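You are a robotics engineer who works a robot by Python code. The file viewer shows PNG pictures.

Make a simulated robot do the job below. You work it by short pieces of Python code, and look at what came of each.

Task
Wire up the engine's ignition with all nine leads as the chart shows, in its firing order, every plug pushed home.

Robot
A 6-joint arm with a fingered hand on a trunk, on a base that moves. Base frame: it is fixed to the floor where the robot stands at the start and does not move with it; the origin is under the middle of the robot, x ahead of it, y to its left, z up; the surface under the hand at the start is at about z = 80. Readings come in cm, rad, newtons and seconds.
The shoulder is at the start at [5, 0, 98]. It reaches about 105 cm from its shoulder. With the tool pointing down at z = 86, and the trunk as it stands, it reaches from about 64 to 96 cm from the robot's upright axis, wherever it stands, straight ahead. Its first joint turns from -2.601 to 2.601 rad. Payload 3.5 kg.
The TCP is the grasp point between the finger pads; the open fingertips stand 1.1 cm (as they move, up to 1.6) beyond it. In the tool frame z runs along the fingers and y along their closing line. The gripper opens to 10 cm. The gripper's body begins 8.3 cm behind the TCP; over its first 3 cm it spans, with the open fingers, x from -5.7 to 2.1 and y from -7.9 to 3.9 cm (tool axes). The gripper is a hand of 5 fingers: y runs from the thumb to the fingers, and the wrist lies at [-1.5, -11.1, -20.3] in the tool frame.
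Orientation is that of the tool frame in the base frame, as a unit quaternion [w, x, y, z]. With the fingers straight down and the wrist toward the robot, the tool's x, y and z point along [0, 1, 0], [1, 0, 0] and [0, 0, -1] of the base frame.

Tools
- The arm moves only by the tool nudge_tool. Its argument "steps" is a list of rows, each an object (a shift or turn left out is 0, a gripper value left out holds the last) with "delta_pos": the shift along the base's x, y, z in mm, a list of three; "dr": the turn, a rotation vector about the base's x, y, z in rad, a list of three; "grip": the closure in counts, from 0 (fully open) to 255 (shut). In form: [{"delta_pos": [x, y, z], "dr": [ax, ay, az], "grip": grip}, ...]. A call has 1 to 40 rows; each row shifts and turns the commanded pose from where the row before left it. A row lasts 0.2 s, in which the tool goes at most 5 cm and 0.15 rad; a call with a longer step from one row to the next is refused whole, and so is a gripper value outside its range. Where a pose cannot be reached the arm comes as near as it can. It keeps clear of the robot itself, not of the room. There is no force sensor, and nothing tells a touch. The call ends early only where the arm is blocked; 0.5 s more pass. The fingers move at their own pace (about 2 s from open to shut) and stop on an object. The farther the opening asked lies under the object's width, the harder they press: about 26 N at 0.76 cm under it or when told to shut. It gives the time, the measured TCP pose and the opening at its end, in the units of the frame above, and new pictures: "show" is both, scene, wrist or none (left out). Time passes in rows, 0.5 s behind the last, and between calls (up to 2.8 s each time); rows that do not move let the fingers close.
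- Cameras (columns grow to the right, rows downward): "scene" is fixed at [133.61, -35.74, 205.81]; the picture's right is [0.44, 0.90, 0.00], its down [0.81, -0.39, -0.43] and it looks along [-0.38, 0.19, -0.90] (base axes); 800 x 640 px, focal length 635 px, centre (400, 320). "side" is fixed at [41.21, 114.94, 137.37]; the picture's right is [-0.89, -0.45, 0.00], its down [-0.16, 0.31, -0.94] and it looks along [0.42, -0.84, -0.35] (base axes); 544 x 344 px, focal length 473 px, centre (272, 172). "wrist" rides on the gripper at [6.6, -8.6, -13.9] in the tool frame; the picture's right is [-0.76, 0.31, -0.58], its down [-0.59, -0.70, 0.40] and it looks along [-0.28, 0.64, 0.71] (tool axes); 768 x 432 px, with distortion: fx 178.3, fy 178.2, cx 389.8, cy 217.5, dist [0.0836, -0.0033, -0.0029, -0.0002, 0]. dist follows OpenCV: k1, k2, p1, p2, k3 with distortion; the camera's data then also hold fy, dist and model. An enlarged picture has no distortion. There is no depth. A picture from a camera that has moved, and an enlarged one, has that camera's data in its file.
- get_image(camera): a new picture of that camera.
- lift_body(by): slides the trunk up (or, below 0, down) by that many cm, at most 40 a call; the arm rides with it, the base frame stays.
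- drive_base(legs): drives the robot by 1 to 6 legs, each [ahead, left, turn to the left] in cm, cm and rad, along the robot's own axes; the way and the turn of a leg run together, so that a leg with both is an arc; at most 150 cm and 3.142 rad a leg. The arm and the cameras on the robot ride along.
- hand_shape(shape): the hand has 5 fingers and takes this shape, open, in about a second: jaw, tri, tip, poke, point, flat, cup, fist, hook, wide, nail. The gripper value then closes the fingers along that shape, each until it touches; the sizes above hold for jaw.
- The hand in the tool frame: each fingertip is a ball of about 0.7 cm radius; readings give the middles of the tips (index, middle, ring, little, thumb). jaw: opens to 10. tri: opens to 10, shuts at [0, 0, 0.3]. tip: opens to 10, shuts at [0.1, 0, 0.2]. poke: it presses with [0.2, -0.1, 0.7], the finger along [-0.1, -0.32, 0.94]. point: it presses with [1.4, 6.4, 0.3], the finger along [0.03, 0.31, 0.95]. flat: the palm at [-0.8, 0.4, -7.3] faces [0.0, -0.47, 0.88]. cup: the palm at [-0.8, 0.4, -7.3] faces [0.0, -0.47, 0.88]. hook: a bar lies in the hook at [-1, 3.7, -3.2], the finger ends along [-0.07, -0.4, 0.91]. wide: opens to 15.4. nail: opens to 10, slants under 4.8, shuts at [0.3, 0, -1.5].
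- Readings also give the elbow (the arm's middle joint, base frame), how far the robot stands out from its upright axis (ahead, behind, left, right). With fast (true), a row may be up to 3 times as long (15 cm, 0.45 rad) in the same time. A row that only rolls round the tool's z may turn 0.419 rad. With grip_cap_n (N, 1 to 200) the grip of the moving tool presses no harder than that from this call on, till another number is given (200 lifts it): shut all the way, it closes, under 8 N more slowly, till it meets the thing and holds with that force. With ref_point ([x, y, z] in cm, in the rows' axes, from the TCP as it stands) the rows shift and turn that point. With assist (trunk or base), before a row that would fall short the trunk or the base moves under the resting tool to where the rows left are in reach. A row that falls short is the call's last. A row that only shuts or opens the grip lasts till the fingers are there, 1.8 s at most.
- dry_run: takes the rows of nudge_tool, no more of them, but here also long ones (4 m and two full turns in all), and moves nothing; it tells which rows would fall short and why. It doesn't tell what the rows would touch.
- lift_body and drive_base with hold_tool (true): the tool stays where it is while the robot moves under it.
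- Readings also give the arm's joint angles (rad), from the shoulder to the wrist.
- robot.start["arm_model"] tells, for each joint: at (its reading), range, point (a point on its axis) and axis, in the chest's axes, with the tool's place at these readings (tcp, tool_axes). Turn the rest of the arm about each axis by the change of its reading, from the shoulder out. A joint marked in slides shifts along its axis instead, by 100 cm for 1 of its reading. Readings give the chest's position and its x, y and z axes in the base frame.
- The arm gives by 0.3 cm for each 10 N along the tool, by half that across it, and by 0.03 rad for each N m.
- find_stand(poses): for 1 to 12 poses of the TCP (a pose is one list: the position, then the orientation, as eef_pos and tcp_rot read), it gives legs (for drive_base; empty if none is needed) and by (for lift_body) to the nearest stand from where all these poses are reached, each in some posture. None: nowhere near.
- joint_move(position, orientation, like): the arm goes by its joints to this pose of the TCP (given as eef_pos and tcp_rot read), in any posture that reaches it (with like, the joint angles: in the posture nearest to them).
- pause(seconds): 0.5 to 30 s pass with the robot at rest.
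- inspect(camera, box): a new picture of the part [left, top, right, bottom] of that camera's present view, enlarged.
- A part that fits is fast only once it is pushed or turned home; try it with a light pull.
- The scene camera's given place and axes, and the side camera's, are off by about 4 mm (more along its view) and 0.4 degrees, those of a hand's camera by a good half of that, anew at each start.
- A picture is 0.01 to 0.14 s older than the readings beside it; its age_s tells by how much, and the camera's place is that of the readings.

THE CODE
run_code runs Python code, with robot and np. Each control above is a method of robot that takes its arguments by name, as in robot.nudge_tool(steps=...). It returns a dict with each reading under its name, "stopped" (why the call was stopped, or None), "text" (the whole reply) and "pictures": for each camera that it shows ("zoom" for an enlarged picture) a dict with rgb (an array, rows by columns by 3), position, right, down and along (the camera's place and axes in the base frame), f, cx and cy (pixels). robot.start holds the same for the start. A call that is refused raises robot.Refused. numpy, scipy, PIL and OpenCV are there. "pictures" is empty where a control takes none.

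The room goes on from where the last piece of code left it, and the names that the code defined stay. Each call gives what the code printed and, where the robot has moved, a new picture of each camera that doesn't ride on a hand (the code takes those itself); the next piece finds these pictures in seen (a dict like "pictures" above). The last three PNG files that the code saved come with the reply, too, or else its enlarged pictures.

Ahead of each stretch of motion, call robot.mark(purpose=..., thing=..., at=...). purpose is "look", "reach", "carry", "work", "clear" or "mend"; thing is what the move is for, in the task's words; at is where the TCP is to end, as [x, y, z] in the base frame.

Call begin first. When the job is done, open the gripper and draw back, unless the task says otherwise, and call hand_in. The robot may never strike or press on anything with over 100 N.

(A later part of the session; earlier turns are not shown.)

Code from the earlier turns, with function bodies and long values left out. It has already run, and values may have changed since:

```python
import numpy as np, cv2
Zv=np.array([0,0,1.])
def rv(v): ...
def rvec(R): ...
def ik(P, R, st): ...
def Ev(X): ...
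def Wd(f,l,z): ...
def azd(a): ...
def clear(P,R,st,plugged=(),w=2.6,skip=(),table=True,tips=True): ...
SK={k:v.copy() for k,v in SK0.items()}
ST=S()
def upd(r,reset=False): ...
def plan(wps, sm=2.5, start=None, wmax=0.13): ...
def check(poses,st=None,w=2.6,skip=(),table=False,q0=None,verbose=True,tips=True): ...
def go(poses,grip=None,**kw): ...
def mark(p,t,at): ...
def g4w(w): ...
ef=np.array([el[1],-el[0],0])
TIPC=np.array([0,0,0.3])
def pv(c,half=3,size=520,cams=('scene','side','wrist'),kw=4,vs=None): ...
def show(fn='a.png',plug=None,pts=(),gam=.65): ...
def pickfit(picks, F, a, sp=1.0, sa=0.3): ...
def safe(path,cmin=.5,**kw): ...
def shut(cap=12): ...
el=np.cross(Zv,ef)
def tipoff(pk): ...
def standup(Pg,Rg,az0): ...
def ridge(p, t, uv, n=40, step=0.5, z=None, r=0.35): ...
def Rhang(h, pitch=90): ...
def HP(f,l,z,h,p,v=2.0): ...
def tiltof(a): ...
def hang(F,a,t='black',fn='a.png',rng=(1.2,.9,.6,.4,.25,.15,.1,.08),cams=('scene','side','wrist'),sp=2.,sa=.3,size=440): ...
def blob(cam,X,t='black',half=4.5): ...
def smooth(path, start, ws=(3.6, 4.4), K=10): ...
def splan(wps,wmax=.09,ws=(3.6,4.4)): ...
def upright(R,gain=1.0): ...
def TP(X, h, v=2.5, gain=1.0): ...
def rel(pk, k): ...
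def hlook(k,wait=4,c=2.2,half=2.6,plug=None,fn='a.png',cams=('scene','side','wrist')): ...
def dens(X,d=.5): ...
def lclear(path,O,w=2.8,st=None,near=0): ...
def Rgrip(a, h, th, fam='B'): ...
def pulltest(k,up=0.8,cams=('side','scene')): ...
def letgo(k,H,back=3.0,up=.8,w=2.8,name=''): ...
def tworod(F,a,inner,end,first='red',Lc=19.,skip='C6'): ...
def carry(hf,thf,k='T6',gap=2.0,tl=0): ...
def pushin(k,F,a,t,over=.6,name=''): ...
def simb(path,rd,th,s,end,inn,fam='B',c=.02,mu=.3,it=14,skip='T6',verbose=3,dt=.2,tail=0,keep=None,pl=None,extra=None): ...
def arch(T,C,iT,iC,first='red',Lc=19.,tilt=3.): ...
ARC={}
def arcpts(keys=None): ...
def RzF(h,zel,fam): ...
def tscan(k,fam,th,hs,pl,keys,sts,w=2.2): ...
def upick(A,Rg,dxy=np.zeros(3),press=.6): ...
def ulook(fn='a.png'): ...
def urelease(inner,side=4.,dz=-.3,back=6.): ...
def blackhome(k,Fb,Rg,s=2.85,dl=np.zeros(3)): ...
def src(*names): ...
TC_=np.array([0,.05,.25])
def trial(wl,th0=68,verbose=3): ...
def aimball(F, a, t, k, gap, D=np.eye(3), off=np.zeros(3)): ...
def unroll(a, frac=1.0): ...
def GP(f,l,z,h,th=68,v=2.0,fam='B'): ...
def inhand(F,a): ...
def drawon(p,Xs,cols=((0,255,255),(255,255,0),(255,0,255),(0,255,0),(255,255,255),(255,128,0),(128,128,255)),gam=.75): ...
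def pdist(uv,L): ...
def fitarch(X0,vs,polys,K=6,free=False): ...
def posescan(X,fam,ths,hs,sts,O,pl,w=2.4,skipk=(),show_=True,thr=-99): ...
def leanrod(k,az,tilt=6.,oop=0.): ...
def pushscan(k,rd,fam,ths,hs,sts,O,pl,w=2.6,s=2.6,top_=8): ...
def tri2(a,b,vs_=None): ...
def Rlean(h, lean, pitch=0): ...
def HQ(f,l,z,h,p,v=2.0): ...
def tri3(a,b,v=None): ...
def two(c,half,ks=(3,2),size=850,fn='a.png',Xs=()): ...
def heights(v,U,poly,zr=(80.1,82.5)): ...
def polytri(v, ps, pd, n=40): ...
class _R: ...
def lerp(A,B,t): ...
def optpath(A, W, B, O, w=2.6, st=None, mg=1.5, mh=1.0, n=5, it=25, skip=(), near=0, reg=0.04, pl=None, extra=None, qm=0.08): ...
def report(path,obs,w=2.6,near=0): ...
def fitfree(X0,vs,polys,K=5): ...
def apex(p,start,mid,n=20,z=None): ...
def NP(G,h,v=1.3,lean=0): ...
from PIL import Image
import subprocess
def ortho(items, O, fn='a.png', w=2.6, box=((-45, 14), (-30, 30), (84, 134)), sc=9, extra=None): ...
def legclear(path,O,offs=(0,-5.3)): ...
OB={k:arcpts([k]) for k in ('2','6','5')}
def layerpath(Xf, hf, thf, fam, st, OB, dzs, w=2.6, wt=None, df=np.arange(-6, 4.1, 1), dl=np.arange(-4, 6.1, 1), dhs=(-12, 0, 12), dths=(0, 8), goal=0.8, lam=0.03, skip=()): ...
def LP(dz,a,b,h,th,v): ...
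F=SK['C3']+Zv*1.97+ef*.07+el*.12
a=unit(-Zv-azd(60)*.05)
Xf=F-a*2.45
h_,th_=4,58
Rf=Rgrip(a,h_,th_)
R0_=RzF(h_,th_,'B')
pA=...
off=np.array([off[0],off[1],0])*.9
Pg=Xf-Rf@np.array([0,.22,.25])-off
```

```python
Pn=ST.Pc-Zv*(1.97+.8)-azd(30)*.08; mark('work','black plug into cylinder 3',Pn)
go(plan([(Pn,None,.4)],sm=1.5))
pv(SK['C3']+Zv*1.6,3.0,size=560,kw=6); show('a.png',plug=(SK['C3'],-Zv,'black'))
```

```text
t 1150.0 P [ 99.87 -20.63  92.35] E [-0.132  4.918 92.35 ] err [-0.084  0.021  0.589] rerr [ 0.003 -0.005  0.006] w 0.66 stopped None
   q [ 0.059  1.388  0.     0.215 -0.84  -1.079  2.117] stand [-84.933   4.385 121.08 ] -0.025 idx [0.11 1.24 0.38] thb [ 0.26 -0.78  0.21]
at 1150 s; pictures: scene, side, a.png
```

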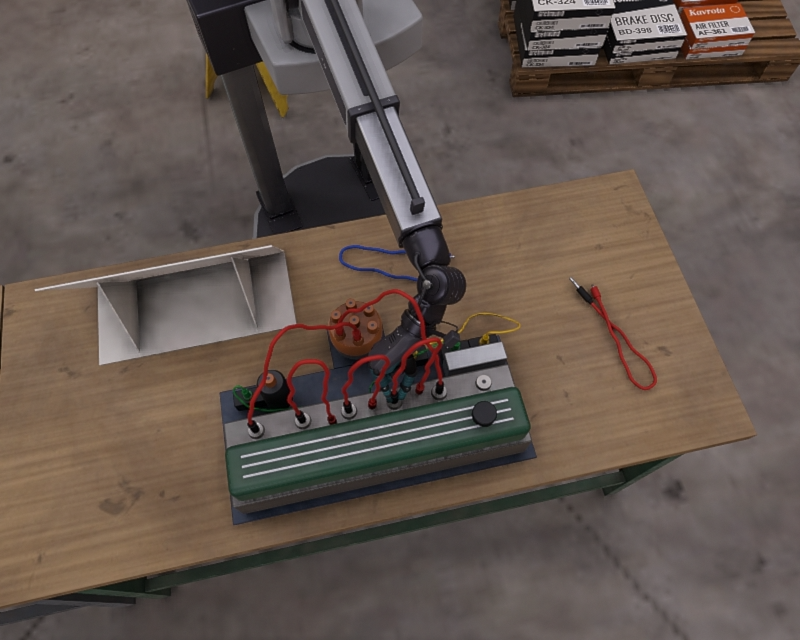

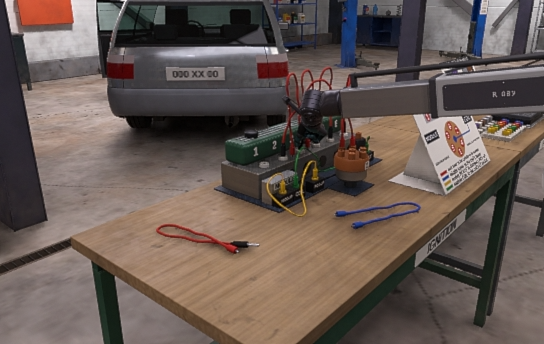

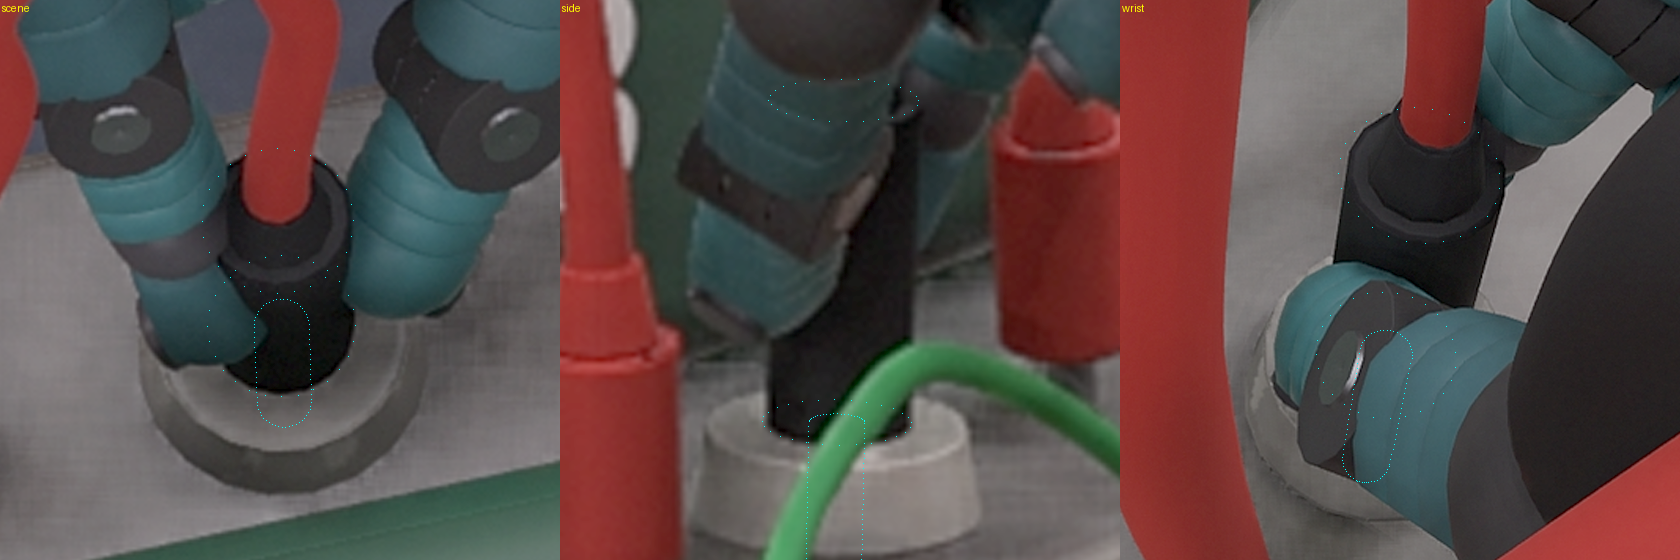

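```python
go(plan([(ST.Pc-Zv*.12,None,.15)],sm=1))
pv(SK['C3']+Zv*.6,1.8,size=560,kw=6,cams=('side',)); im1=ST.pv[0]['rgb'].copy(); z1=ST.P[2]
e=(ST.P-ST.Pc)[2]
go(plan([(ST.Pc+Zv*(e+.38),None,.3)],sm=1)); print('rose',ST.P[2]-z1)
pv(SK['C3']+Zv*.6,1.8,size=560,kw=6,cams=('side',)); im2=ST.pv[0]['rgb'].copy()
pv(SK['C4']+Zv*.6,1.8,size=560,kw=6,cams=('side',)); im3=ST.pv[0]['rgb'].copy()
Image.fromarray(np.clip(255*(np.hstack([im1,im2,im3])/255.)**.65,0,255).astype(np.uint8)).save('a.png')
```

```text
t 1150.9 P [ 99.86 -20.6   92.31] E [-0.149  4.944 92.31 ] err [-0.094  0.051  0.669] rerr [ 0.003 -0.005  0.006] w 0.65 stopped None
   q [ 0.059  1.388  0.     0.215 -0.841 -1.079  2.119] stand [-84.95    4.371 121.08 ] -0.025 idx [0.11 1.24 0.38] thb [ 0.26 -0.78  0.21]
t 1152.4 P [100.11 -20.42  92.49] E [ 0.052  5.178 92.49 ] err [ 0.156  0.231 -0.2  ] rerr [ 0.01  -0.002  0.004] w 0.57 stopped None
   q [ 0.059  1.396  0.     0.215 -0.829 -1.087  2.108] stand [-84.843   4.438 121.01 ] -0.024 idx [0.31 1.27 0.37] thb [-0.24 -0.8   0.29]
rose 0.1799999999999926
at 1153 s; pictures: scene, side, a.png
```

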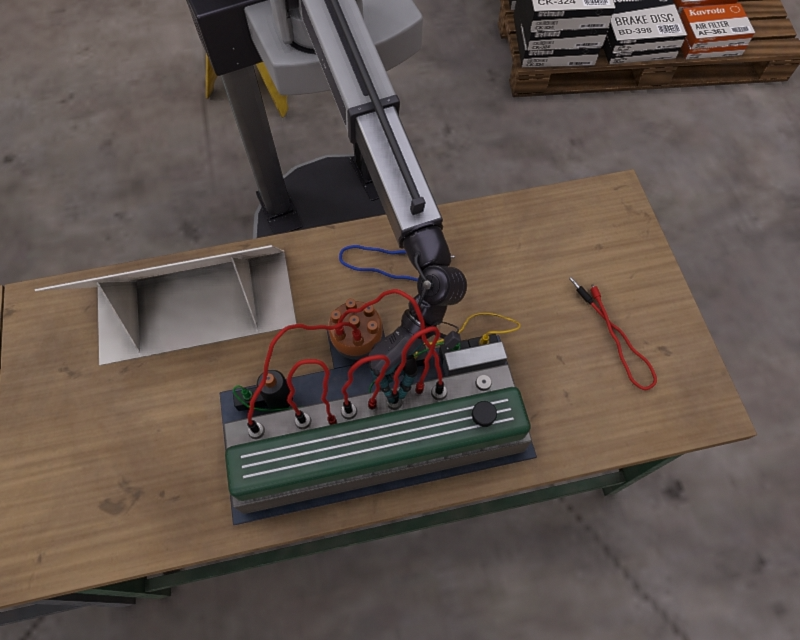

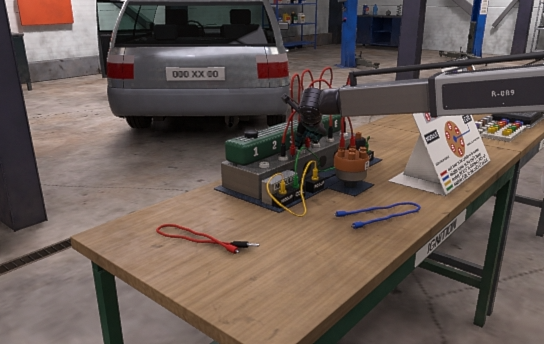

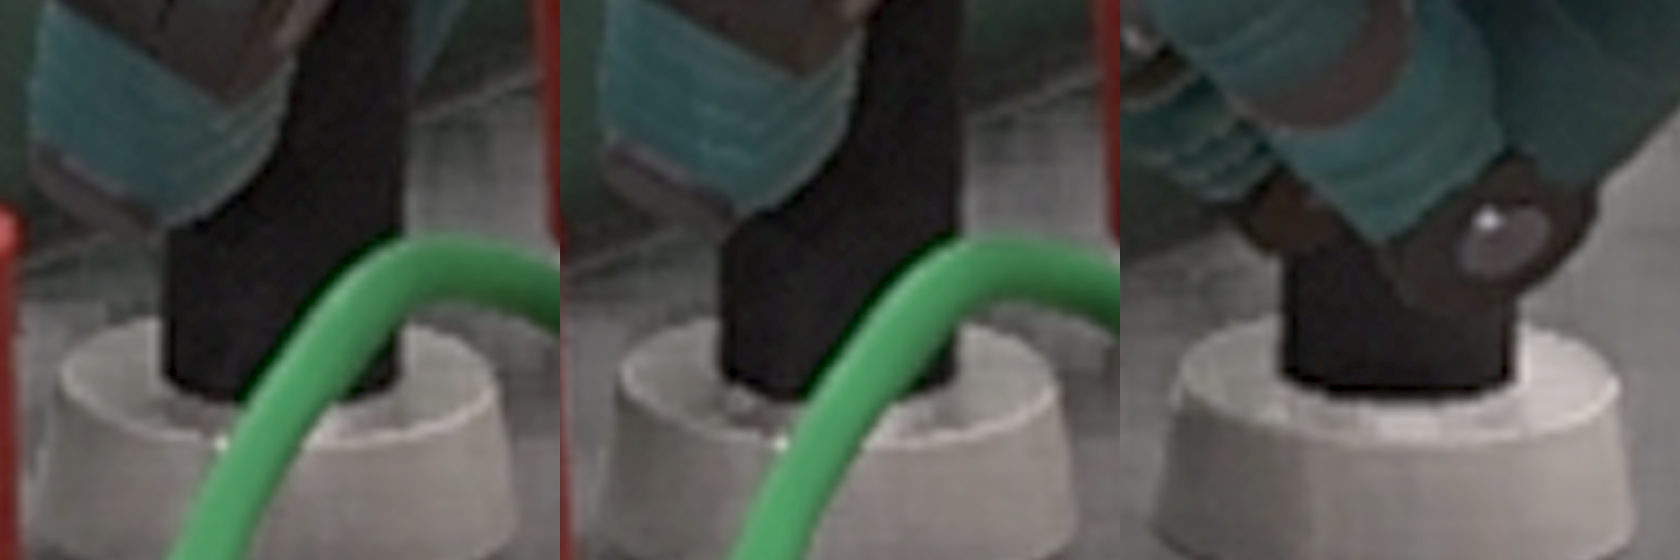

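```python
ST.plugged.append('C3')
P1=ST.Pc-Zv*.15; P2=P1-azd(h_)*3.2+Zv*.9; mark('clear','black plug in cylinder 3',P2)
path=[(P1,ST.Rc)]*4+plan([(P2,None,1.0)],start=(P1,ST.Rc),sm=2)
go(path,grip={0:g4w(2.8)}); upd(robot.pause(seconds=2))
vs=two(Wd(-2,8,101),15,ks=(3,3),size=950)
pv(Wd(-.5,9.3,91),3.6,size=560,kw=6); show('b.png')
```

```text
t 1155.1 P [ 96.8  -20.    93.47] E [-3.265  4.812 93.47 ] err [0.002 0.121 0.03 ] rerr [0.004 0.001 0.004] w 2.64 stopped None
   q [ 0.054  1.398  0.     0.182 -0.833 -1.093  2.11 ] stand [-84.889   4.417 121.01 ] -0.025 idx [-0.04  2.11  0.41] thb [ 0.03 -2.17  0.31]
at 1157 s; pictures: scene, side, a.png, b.png
```

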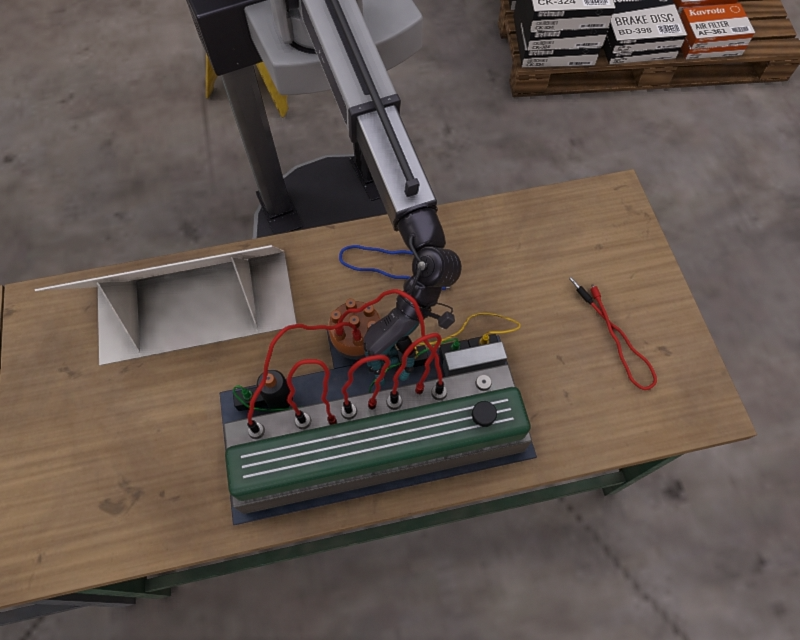

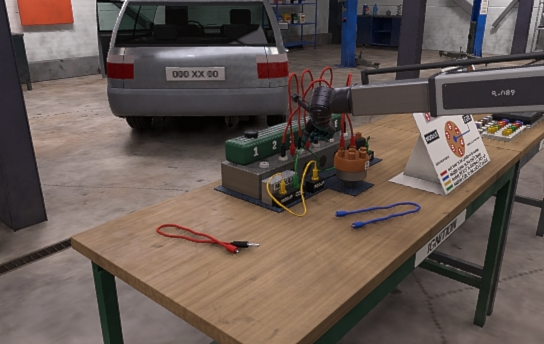

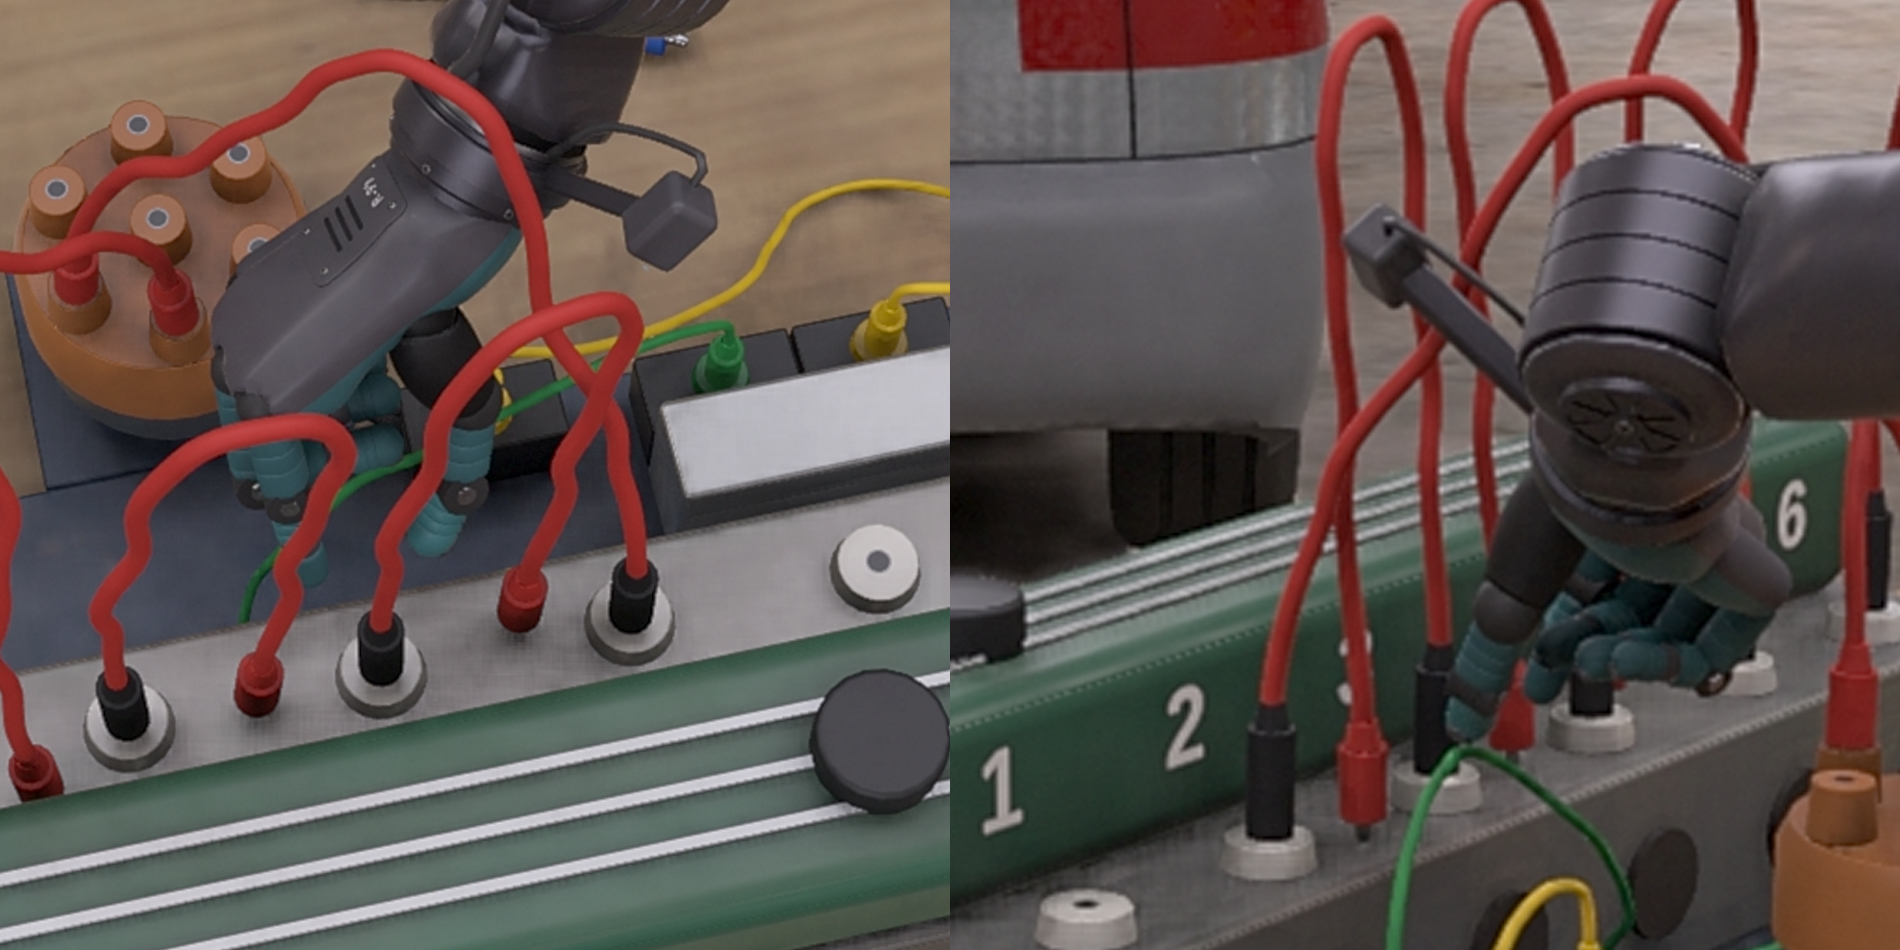

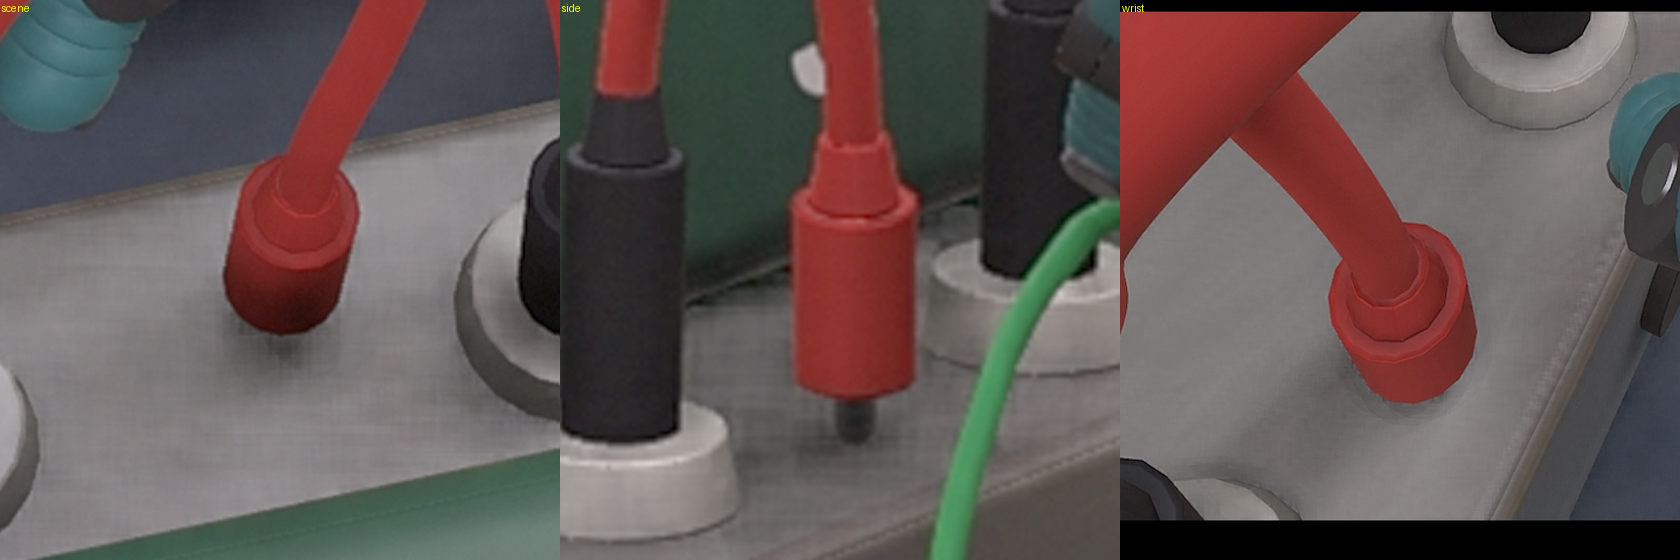

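```python
Fr,ar=pickfit([(0,283,277),(0,854,383),(-2.45,295,212),(-2.45,855,200),(.7,854,428)],Wd(-.7,9.3,89.8),-Zv); print(Ev(Fr),tiltof(ar))
ps=[(380,620),(390,580),(385,545),(432,470),(438,415),(480,360),(540,320),(600,302),(630,320),(615,370),(590,420),(563,470),(565,505),(525,570),(520,610)]
pd=[(1440,645),(1432,520),(1428,380),(1415,280),(1414,150),(1402,60),(1380,25),(1350,40),(1328,100),(1328,220),(1338,340),(1347,420),(1345,540),(1360,720),(1362,815)]
X3=polytri(vs,ps,pd,28); print(Ev(X3).round(1).tolist())
ARC['3']=np.vstack([SK['C3'],X3,Fr+ar*.95]); OB['3']=dens(ARC['3'][:-1])
src('simq','simb','aimball','unroll','inhand','plugnow','align','tiltof','Rins','atool')
print(subprocess.run("sed -n '33,60p' lib16.py; grep -n 'mkrod' lib*.py | head -5",shell=True,capture_output=True,text=True).stdout)
```

```text
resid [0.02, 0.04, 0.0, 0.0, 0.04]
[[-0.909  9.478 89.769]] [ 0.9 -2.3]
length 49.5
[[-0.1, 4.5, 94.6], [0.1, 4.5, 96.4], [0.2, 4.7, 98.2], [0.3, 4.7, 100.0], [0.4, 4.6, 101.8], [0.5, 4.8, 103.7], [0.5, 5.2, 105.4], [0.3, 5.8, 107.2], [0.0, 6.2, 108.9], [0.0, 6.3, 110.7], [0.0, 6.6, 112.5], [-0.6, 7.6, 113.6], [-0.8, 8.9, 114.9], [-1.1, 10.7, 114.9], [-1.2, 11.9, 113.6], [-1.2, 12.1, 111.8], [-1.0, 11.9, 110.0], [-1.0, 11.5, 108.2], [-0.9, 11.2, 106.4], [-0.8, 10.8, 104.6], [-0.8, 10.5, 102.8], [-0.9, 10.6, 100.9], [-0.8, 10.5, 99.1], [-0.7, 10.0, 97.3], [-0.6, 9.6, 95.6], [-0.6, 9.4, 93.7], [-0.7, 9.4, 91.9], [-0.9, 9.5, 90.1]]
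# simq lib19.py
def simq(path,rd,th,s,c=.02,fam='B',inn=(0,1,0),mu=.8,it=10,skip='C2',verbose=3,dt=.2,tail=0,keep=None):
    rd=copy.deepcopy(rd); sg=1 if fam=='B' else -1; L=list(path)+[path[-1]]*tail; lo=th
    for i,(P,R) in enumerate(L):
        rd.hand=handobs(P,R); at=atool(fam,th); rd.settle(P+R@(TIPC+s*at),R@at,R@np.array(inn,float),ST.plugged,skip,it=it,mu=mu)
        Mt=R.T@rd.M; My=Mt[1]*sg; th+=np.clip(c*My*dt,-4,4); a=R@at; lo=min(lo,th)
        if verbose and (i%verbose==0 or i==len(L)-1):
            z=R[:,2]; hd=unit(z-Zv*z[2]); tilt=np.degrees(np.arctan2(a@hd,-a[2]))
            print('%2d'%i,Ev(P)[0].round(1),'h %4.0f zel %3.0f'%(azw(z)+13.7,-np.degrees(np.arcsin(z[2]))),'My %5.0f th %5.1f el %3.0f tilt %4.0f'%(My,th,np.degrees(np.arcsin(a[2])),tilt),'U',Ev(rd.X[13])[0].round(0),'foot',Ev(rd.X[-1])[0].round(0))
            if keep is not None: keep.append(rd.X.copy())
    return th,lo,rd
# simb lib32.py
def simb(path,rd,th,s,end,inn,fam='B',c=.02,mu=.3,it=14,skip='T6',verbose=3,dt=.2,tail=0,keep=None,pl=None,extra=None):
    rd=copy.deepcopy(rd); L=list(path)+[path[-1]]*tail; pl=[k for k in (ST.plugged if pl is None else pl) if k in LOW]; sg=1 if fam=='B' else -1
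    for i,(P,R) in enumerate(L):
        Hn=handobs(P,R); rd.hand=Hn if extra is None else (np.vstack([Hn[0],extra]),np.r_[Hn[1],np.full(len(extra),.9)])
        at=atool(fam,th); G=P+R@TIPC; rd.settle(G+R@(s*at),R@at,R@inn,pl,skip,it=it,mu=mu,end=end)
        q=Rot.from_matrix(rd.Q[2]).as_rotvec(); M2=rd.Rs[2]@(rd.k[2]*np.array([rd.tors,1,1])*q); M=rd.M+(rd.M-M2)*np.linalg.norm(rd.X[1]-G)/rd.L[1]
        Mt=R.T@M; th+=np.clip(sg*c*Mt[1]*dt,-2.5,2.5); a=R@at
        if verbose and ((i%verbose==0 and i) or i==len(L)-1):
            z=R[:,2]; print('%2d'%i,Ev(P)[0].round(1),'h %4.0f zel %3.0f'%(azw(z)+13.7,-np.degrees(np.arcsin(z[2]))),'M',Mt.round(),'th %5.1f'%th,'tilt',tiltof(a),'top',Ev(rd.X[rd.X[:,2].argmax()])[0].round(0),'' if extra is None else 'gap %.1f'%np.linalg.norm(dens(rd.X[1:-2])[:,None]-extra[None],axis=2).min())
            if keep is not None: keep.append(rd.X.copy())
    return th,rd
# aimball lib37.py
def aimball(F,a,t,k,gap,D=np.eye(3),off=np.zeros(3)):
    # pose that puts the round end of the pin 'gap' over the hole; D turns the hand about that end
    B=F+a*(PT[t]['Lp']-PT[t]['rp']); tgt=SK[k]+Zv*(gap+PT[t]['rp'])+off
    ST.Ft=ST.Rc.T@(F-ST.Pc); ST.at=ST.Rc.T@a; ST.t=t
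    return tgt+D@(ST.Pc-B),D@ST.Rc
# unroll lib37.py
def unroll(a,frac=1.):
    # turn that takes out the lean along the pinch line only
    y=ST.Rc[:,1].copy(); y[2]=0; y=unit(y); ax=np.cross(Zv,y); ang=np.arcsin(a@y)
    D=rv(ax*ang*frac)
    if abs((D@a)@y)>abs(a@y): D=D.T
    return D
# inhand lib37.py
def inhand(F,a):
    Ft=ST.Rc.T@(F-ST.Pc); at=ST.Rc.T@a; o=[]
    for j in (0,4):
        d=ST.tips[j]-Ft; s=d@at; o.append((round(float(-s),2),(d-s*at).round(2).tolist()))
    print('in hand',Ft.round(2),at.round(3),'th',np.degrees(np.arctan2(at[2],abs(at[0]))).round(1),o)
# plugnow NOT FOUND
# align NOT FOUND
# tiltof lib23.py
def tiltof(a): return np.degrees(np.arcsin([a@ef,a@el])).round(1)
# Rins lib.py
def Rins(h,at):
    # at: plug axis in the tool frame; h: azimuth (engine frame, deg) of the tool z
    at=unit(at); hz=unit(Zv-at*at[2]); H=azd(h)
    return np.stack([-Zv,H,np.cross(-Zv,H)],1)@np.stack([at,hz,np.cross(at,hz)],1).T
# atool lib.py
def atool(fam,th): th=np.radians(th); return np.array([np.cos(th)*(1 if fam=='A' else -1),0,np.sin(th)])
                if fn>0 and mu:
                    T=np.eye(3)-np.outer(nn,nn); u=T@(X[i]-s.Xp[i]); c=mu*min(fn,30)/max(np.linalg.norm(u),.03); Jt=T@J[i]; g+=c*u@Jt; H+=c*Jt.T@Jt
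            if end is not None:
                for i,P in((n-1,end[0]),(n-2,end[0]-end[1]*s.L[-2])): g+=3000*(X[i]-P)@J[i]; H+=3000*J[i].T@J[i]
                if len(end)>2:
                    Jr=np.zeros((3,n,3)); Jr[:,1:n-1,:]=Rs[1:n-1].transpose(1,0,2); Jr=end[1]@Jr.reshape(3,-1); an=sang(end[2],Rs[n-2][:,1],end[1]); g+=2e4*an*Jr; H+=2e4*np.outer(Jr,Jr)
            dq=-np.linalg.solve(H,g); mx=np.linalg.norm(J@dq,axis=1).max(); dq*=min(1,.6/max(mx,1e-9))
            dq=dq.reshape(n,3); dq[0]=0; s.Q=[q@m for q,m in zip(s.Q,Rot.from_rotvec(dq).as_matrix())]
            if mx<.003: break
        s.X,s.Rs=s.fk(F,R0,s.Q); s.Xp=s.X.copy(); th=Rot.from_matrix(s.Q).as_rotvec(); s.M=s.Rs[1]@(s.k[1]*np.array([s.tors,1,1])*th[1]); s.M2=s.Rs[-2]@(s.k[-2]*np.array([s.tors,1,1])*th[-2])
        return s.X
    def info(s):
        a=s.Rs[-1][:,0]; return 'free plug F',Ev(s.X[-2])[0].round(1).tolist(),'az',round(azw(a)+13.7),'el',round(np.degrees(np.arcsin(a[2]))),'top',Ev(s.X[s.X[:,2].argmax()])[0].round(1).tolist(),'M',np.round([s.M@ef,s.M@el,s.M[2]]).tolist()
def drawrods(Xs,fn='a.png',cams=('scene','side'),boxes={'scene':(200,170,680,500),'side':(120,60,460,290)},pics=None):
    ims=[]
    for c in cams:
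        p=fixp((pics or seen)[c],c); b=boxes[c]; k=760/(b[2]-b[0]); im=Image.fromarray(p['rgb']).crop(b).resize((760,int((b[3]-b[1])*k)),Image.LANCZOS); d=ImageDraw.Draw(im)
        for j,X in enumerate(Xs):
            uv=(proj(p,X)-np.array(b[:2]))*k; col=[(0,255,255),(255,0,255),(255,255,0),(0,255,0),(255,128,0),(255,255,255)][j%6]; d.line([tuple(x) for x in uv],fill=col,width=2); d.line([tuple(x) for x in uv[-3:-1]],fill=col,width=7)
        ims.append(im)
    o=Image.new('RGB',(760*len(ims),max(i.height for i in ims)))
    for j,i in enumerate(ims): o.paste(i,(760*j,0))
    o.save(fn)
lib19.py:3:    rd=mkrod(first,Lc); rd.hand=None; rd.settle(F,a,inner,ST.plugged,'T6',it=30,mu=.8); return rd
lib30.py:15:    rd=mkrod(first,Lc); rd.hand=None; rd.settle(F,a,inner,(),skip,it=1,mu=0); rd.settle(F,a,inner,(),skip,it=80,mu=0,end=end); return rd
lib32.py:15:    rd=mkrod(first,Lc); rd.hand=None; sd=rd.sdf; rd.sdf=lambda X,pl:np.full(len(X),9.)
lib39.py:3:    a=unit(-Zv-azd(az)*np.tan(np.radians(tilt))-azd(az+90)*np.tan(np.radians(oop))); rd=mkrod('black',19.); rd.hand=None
at 1157 s; pictures: none, as the robot has not moved
```

```python
OB['g']=dens(ARC['g']); Xr=Fr-ar*1.45; blk=dens(ARC['3'][:12]); own=dens(ARC['3'][14:-3])
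for th in (54,60,66,72):
  for h in (8,16,24,32,40):
    R=Rgrip(ar,h,th); ps_=[(Xr-R@TIPC,R)]
    c={k:lclear(ps_,OB[k],2.2)[:2] for k in ('2','4','g')}; c['3b']=lclear(ps_,blk,2.2)[:2]; c['own']=lclear(ps_,own,2.2)[:2]
    print(th,h,c,clear(*ps_[0],ST.st,ST.plugged,w=2.2))
print()
for th in (50,58,66):
  for h in (-20,-10,0,10,20,30):
    R=RzF(h,th,'B'); ps_=[(SK['T3']+Zv*2.3+azd(10)*.7-R@TIPC,R),(SK['T3']+Zv*1.45-R@TIPC,R)]
    c={k:lclear(ps_,OB[k],2.0)[:2] for k in ('2','6')}
    print(th,h,c,min(clear(*p,ST.st,ST.plugged,w=2.0,skip=('sT3',)) for p in ps_),ik(*ps_[1],ST.st)[0][3].round(2))
```

```text
54 8 {'2': (2.0, 'thb'), '4': (5.4, 'mid'), 'g': (-0.8, 'lit'), '3b': (2.1, 'idx'), 'own': (1.4, 'idx')} (0.45, 'pC2', 'thb')
54 16 {'2': (2.3, 'thb'), '4': (4.8, 'mid'), 'g': (-0.4, 'lit'), '3b': (1.7, 'idx'), 'own': (1.4, 'idx')} (0.66, 'pC2', 'thb')
54 24 {'2': (2.6, 'thb'), '4': (4.2, 'plm'), 'g': (0.1, 'lit'), '3b': (1.2, 'mid'), 'own': (1.3, 'idx')} (0.69, 'pC3', 'mid')
54 32 {'2': (2.9, 'thb'), '4': (3.5, 'plm'), 'g': (0.5, 'rng'), '3b': (0.6, 'mid'), 'own': (1.3, 'idx')} (0.08, 'pC3', 'mid')
54 40 {'2': (3.3, 'thb'), '4': (2.9, 'plm'), 'g': (0.6, 'thb'), '3b': (-0.0, 'mid'), 'own': (1.2, 'idx')} (-0.48, 'pC3', 'mid')
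60 8 {'2': (1.8, 'thb'), '4': (5.1, 'plm'), 'g': (-0.3, 'lit'), '3b': (1.9, 'idx'), 'own': (1.3, 'idx')} (0.42, 'pC2', 'thb')
60 16 {'2': (2.1, 'thb'), '4': (4.5, 'plm'), 'g': (0.1, 'lit'), '3b': (1.6, 'idx'), 'own': (1.3, 'idx')} (0.66, 'pC2', 'thb')
60 24 {'2': (2.5, 'thb'), '4': (4.0, 'plm'), 'g': (0.5, 'lit'), '3b': (1.0, 'mid'), 'own': (1.2, 'idx')} (0.55, 'pC3', 'mid')
60 32 {'2': (2.8, 'thb'), '4': (3.4, 'plm'), 'g': (0.8, 'rng'), '3b': (0.4, 'mid'), 'own': (1.1, 'idx')} (-0.02, 'pC3', 'mid')
60 40 {'2': (3.1, 'thb'), '4': (2.9, 'plm'), 'g': (0.9, 'thb'), '3b': (-0.0, 'mid'), 'own': (1.1, 'idx')} (-0.51, 'pC3', 'mid')
66 8 {'2': (1.5, 'thb'), '4': (4.7, 'plm'), 'g': (0.3, 'lit'), '3b': (1.7, 'idx'), 'own': (1.2, 'idx')} (0.31, 'pC2', 'thb')
66 16 {'2': (1.8, 'plm'), '4': (4.3, 'plm'), 'g': (0.6, 'lit'), '3b': (1.4, 'mid'), 'own': (1.1, 'idx')} (0.66, 'pC2', 'thb')
66 24 {'2': (2.1, 'plm'), '4': (3.8, 'plm'), 'g': (0.9, 'rng'), '3b': (0.9, 'mid'), 'own': (1.1, 'idx')} (0.41, 'pC3', 'mid')
66 32 {'2': (2.4, 'plm'), '4': (3.5, 'plm'), 'g': (1.1, 'rng'), '3b': (0.4, 'mid'), 'own': (1.0, 'idx')} (-0.1, 'pC3', 'mid')
66 40 {'2': (2.7, 'plm'), '4': (2.8, 'plm'), 'g': (1.2, 'thb'), '3b': (-0.0, 'mid'), 'own': (0.9, 'idx')} (-0.49, 'pC3', 'mid')
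72 8 {'2': (0.4, 'plm'), '4': (4.4, 'plm'), 'g': (0.9, 'lit'), '3b': (1.6, 'plm'), 'own': (0.9, 'plm')} (0.17, 'pC2', 'thb')
72 16 {'2': (0.7, 'plm'), '4': (4.1, 'plm'), 'g': (1.1, 'lit'), '3b': (1.2, 'plm'), 'own': (1.0, 'idx')} (0.57, 'pC2', 'thb')
72 24 {'2': (0.9, 'plm'), '4': (3.8, 'plm'), 'g': (1.3, 'rng'), '3b': (0.7, 'mid'), 'own': (0.9, 'idx')} (0.31, 'pC3', 'mid')
72 32 {'2': (1.2, 'plm'), '4': (3.3, 'plm'), 'g': (1.5, 'rng'), '3b': (0.3, 'mid'), 'own': (0.9, 'idx')} (-0.1, 'pC3', 'mid')
72 40 {'2': (1.5, 'plm'), '4': (2.9, 'plm'), 'g': (1.6, 'thb'), '3b': (0.0, 'mid'), 'own': (0.8, 'idx')} (-0.33, 'pC3', 'mid')

50 -20 {'2': (3.7, 'idx'), '6': (1.8, 'idx')} (0.87, 'pT6', 'idx') 0.1
50 -10 {'2': (3.2, 'idx'), '6': (1.5, 'idx')} (0.63, 'pT6', 'idx') 0.07
50 0 {'2': (2.7, 'idx'), '6': (1.3, 'idx')} (0.43, 'pT6', 'idx') 0.05
50 10 {'2': (2.0, 'mid'), '6': (1.1, 'idx')} (0.31, 'pT6', 'idx') 0.03
50 20 {'2': (1.3, 'mid'), '6': (0.8, 'idx')} (0.26, 'pT6', 'idx') 0.01
50 30 {'2': (0.7, 'mid'), '6': (0.6, 'idx')} (0.26, 'pT6', 'idx') 0.0
58 -20 {'2': (3.3, 'idx'), '6': (1.7, 'idx')} (0.86, 'pT6', 'idx') 0.11
58 -10 {'2': (2.9, 'idx'), '6': (1.5, 'idx')} (0.61, 'pT6', 'idx') 0.09
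58 0 {'2': (2.4, 'idx'), '6': (1.3, 'idx')} (0.42, 'pT6', 'idx') 0.06
58 10 {'2': (1.8, 'mid'), '6': (1.0, 'idx')} (0.31, 'pT6', 'idx') 0.04
58 20 {'2': (1.2, 'mid'), '6': (0.8, 'idx')} (0.27, 'pT6', 'idx') 0.03
58 30 {'2': (0.5, 'plm'), '6': (0.6, 'idx')} (-0.02, 'pT6', 'idx') 0.02
66 -20 {'2': (2.4, 'cam'), '6': (1.7, 'idx')} (0.85, 'pT6', 'idx') 0.13
66 -10 {'2': (2.3, 'plm'), '6': (1.4, 'idx')} (0.6, 'pT6', 'idx') 0.11
66 0 {'2': (1.7, 'plm'), '6': (1.2, 'idx')} (0.42, 'pT6', 'idx') 0.09
66 10 {'2': (1.1, 'plm'), '6': (0.9, 'idx')} (0.3, 'pT6', 'idx') 0.07
66 20 {'2': (0.4, 'plm'), '6': (0.7, 'idx')} (0.12, 'pT6', 'idx') 0.05
66 30 {'2': (-0.2, 'plm'), '6': (0.7, 'idx')} (-0.23, 'pT6', 'idx') 0.04
at 1157 s; pictures: none, as the robot has not moved
```

```python
hp,thp=17,67
Rp=Rgrip(ar,hp,thp); Pp=Xr-Rp@np.array([0,.12,.25])
end=(SK['C3'],-Zv,azd(98)); inner=azd(-80)
rd=tworod(Fr,ar,inner,end,first='red',skip='C3'); print(rd.info()); print(np.linalg.norm(dens(rd.X)[:,None]-dens(ARC['3'])[None],axis=2).min(1).max())
inn=Rp.T@inner
def carry(th2,h2=-8):
    return plan([GP(-1.8,9.3,92.6,hp,thp,.8),GP(-4.5,8.3,95.4,14,thp,1.2),GP(-9,7,96.6,6,(thp+th2)/2,1.4),GP(-12.8,5.2,96.4,h2+3,th2,1.3),GP(-14.7,3.4,95.6,h2,th2,.9)],start=(Pp,Rp),sm=2)
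path=carry(62); keep=[]
print({k:lclear(path,OB[k],1.5) for k in ('2','6','4','g')}); check(path,w=1.5)
th,rd2=simb(path,rd,thp,1.45,end,inn,skip='C3',extra=OB['2'],tail=9,keep=keep,verbose=2)
print(Ev(rd2.X).round(1).tolist())
```

```text
('free plug F', [0.0, 4.4, 90.0], 'az', -76, 'el', -90, 'top', [-1.2, 10.0, 115.2], 'M', [-59.0, -5.0, -3.0])
2.5059316362441306
{'2': (1.0, 'plm', 11, [-12.8, 1.3, 106.1]), '6': (1.6, 'idx', 17, [-13.1, -0.1, 95.8]), '4': (4.2, 'plm', 1, [0.5, 1.4, 99.6]), 'g': (0.8, 'lit', 0, [-6.9, 10.4, 93.0])}
rows 18 clear (0.85, 'pC2', 'thb', 0) qmargin (np.float64(0.471), 17, array([ 0.03,  1.43,  0.  ,  0.09, -0.8 , -1.31,  2.23])) jump 0.25 qend [ 0.03  1.43  0.    0.09 -0.8  -1.31  2.23]
 2 [-1.9  9.3 92.7] h   16 zel  67 M [ 18. -28.   7.] th  66.8 tilt [ 0.  -0.4] top [ -1.   7. 116.] gap 2.8
 4 [-3.3  8.8 94.3] h   16 zel  67 M [ 111. -105.   31.] th  66.1 tilt [-0.4 -0.1] top [ -0.   4. 117.] gap 3.5
 6 [-5.   8.2 95.7] h   13 zel  67 M [ 162. -235.   29.] th  64.5 tilt [-1.2 -0.3] top [  2.   2. 117.] gap 3.8
 8 [-7.4  7.5 96.4] h    9 zel  65 M [ 146. -386.   -5.] th  61.7 tilt [-2.2 -0.4] top [  2.   3. 117.] gap 3.9
10 [-9.8  6.7 96.8] h    4 zel  64 M [  85. -496.  -59.] th  58.0 tilt [-4.1 -0.3] top [  1.   4. 117.] gap 4.1
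12 [-12.    5.6  96.7] h   -2 zel  63 M [  -8. -540. -142.] th  53.7 tilt [-6.7  0.2] top [ -0.   4. 116.] gap 4.3
14 [-13.7   4.5  96.4] h   -6 zel  62 M [ -76. -510. -212.] th  49.5 tilt [-10.4   1.1] top [ -2.   5. 116.] gap 4.5
16 [-14.7   3.6  95.9] h   -8 zel  62 M [-109. -446. -259.] th  45.8 tilt [-14.3   1.9] top [ -3.   4. 116.] gap 3.9
18 [-14.8   3.4  95.9] h   -8 zel  62 M [-104. -389. -267.] th  42.6 tilt [-17.7   2.4] top [ -3.   4. 116.] gap 4.0
20 [-14.8   3.4  95.9] h   -8 zel  62 M [ -95. -338. -268.] th  39.8 tilt [-20.6   2.8] top [ -3.   4. 116.] gap 4.2
22 [-14.8   3.4  95.9] h   -8 zel  62 M [ -88. -293. -268.] th  37.4 tilt [-23.2   3.2] top [ -3.   4. 116.] gap 4.4
24 [-14.8   3.4  95.9] h   -8 zel  62 M [ -81. -253. -268.] th  35.3 tilt [-25.5   3.5] top [ -3.   4. 116.] gap 4.5
26 [-14.8   3.4  95.9] h   -8 zel  62 M [ -75. -218. -268.] th  33.5 tilt [-27.4   3.7] top [ -3.   4. 116.] gap 4.7
[[-15.4, 3.5, 94.3], [-13.8, 3.3, 97.3], [-12.7, 3.3, 99.2], [-11.5, 3.4, 101.0], [-10.2, 3.6, 102.9], [-8.9, 4.0, 104.7], [-7.7, 4.3, 106.5], [-6.5, 4.7, 108.3], [-5.5, 5.1, 110.2], [-4.5, 5.4, 112.2], [-3.7, 5.7, 114.3], [-3.3, 5.2, 115.3], [-2.9, 4.2, 115.9], [-2.6, 3.1, 115.8], [-2.4, 2.1, 115.2], [-2.3, 1.5, 114.1], [-2.3, 1.7, 111.9], [-2.2, 2.0, 109.7], [-1.9, 2.4, 107.5], [-1.6, 2.8, 105.4], [-1.2, 3.2, 103.2], [-0.8, 3.6, 101.1], [-0.5, 3.9, 98.9], [-0.2, 4.2, 96.7], [-0.0, 4.4, 94.5], [0.0, 4.4, 90.0], [0.1, 4.4, 87.0]]
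at 1157 s; pictures: none, as the robot has not moved
```

```python
path=plan([GP(-3.7,6.6,93.6,9,62,1.0),GP(-3.3,8.6,93.0,16,66,1.0),(Pp-azd(hp)*.6+Zv*.2,Rp,.8)],sm=2)
print({k:lclear(path,OB[k],2.6) for k in ('2','4','g','3')})
if safe(path,.2,w=2.6):
    mark('reach','red plug of lead 3',Pp); go(path,grip={0:g4w(2.6)})
    pv(Xr,3.6,size=560,kw=6); show('a.png',plug=(Fr,ar,'red'),pts=[ST.Pc+ST.Rc@ST.tips[0],ST.Pc+ST.Rc@ST.tips[4]])
```

```text
{'2': (1.9, 'cam', 0, [-5.4, 10.6, 108.2]), '4': (3.0, 'idx', 0, [0.3, 0.4, 93.7]), 'g': (0.5, 'rng', 9, [-6.9, 10.4, 93.0]), '3': (0.8, 'idx', 9, [-0.7, 9.4, 91.8])}
rows 10 clear (1.05, 'pC2', 'thb', 9) qmargin (np.float64(0.653), 9, array([ 0.02,  1.4 ,  0.  ,  0.2 , -0.76, -1.05,  1.87])) jump 0.06 qend [ 0.02  1.4   0.    0.2  -0.76 -1.05  1.87]
   self 6.98
t 1159.6 P [ 99.4  -16.03  91.62] E [-1.666  9.28  91.62 ] err [-0.069 -0.164 -0.022] rerr [0.002 0.005 0.005] w 2.54 stopped None
   q [ 0.024  1.398  0.     0.201 -0.75  -1.049  1.854] stand [-84.892   4.426 121.01 ] -0.025 idx [0.02 2.09 0.42] thb [ 0.   -2.12  0.33]
at 1160 s; pictures: scene, side, a.png
```

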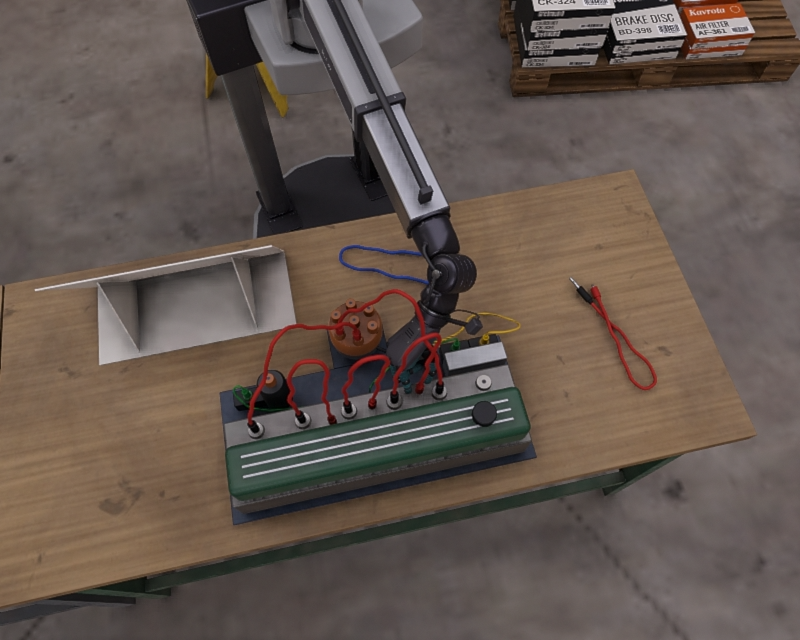

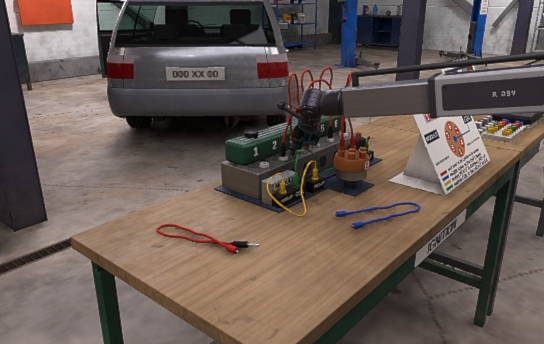

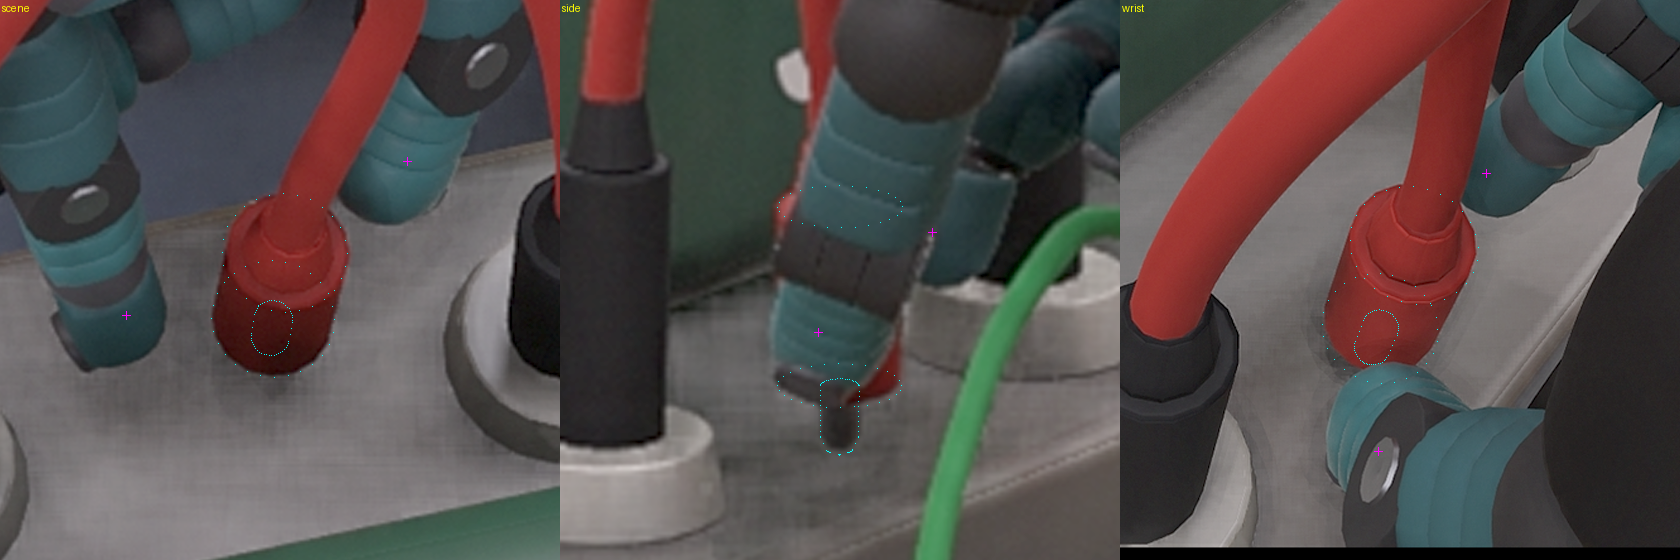

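```python
off=tipoff({0:[(113,314),(950,235)],4:[(393,170),(833,338)]}); print(off@ef,off@el,off[2])
Pg=Pp-off*np.array([.85,.85,.5])
go(plan([(Pg,Rp,.4)],sm=1.5))
pv(Xr,3.0,size=560,kw=6); show('a.png',plug=(Fr,ar,'red'),pts=[Xr])
```

```text
0 [0.04, 0.04] [-0.147 -0.157 -0.08 ]
4 [0.05, 0.05] [-0.066 -0.212 -0.147]
-0.060234602887022495 -0.20460731329398713 -0.11329475069716466
t 1160.5 P [100.19 -15.65  91.5 ] E [-0.987  9.834 91.5  ] err [0.032 0.023 0.001] rerr [0.002 0.005 0.005] w 2.54 stopped None
   q [ 0.019  1.396  0.     0.209 -0.752 -1.052  1.859] stand [-84.882   4.429 121.01 ] -0.025 idx [0.02 2.09 0.42] thb [ 0.   -2.12  0.33]
at 1161 s; pictures: scene, side, a.png
```

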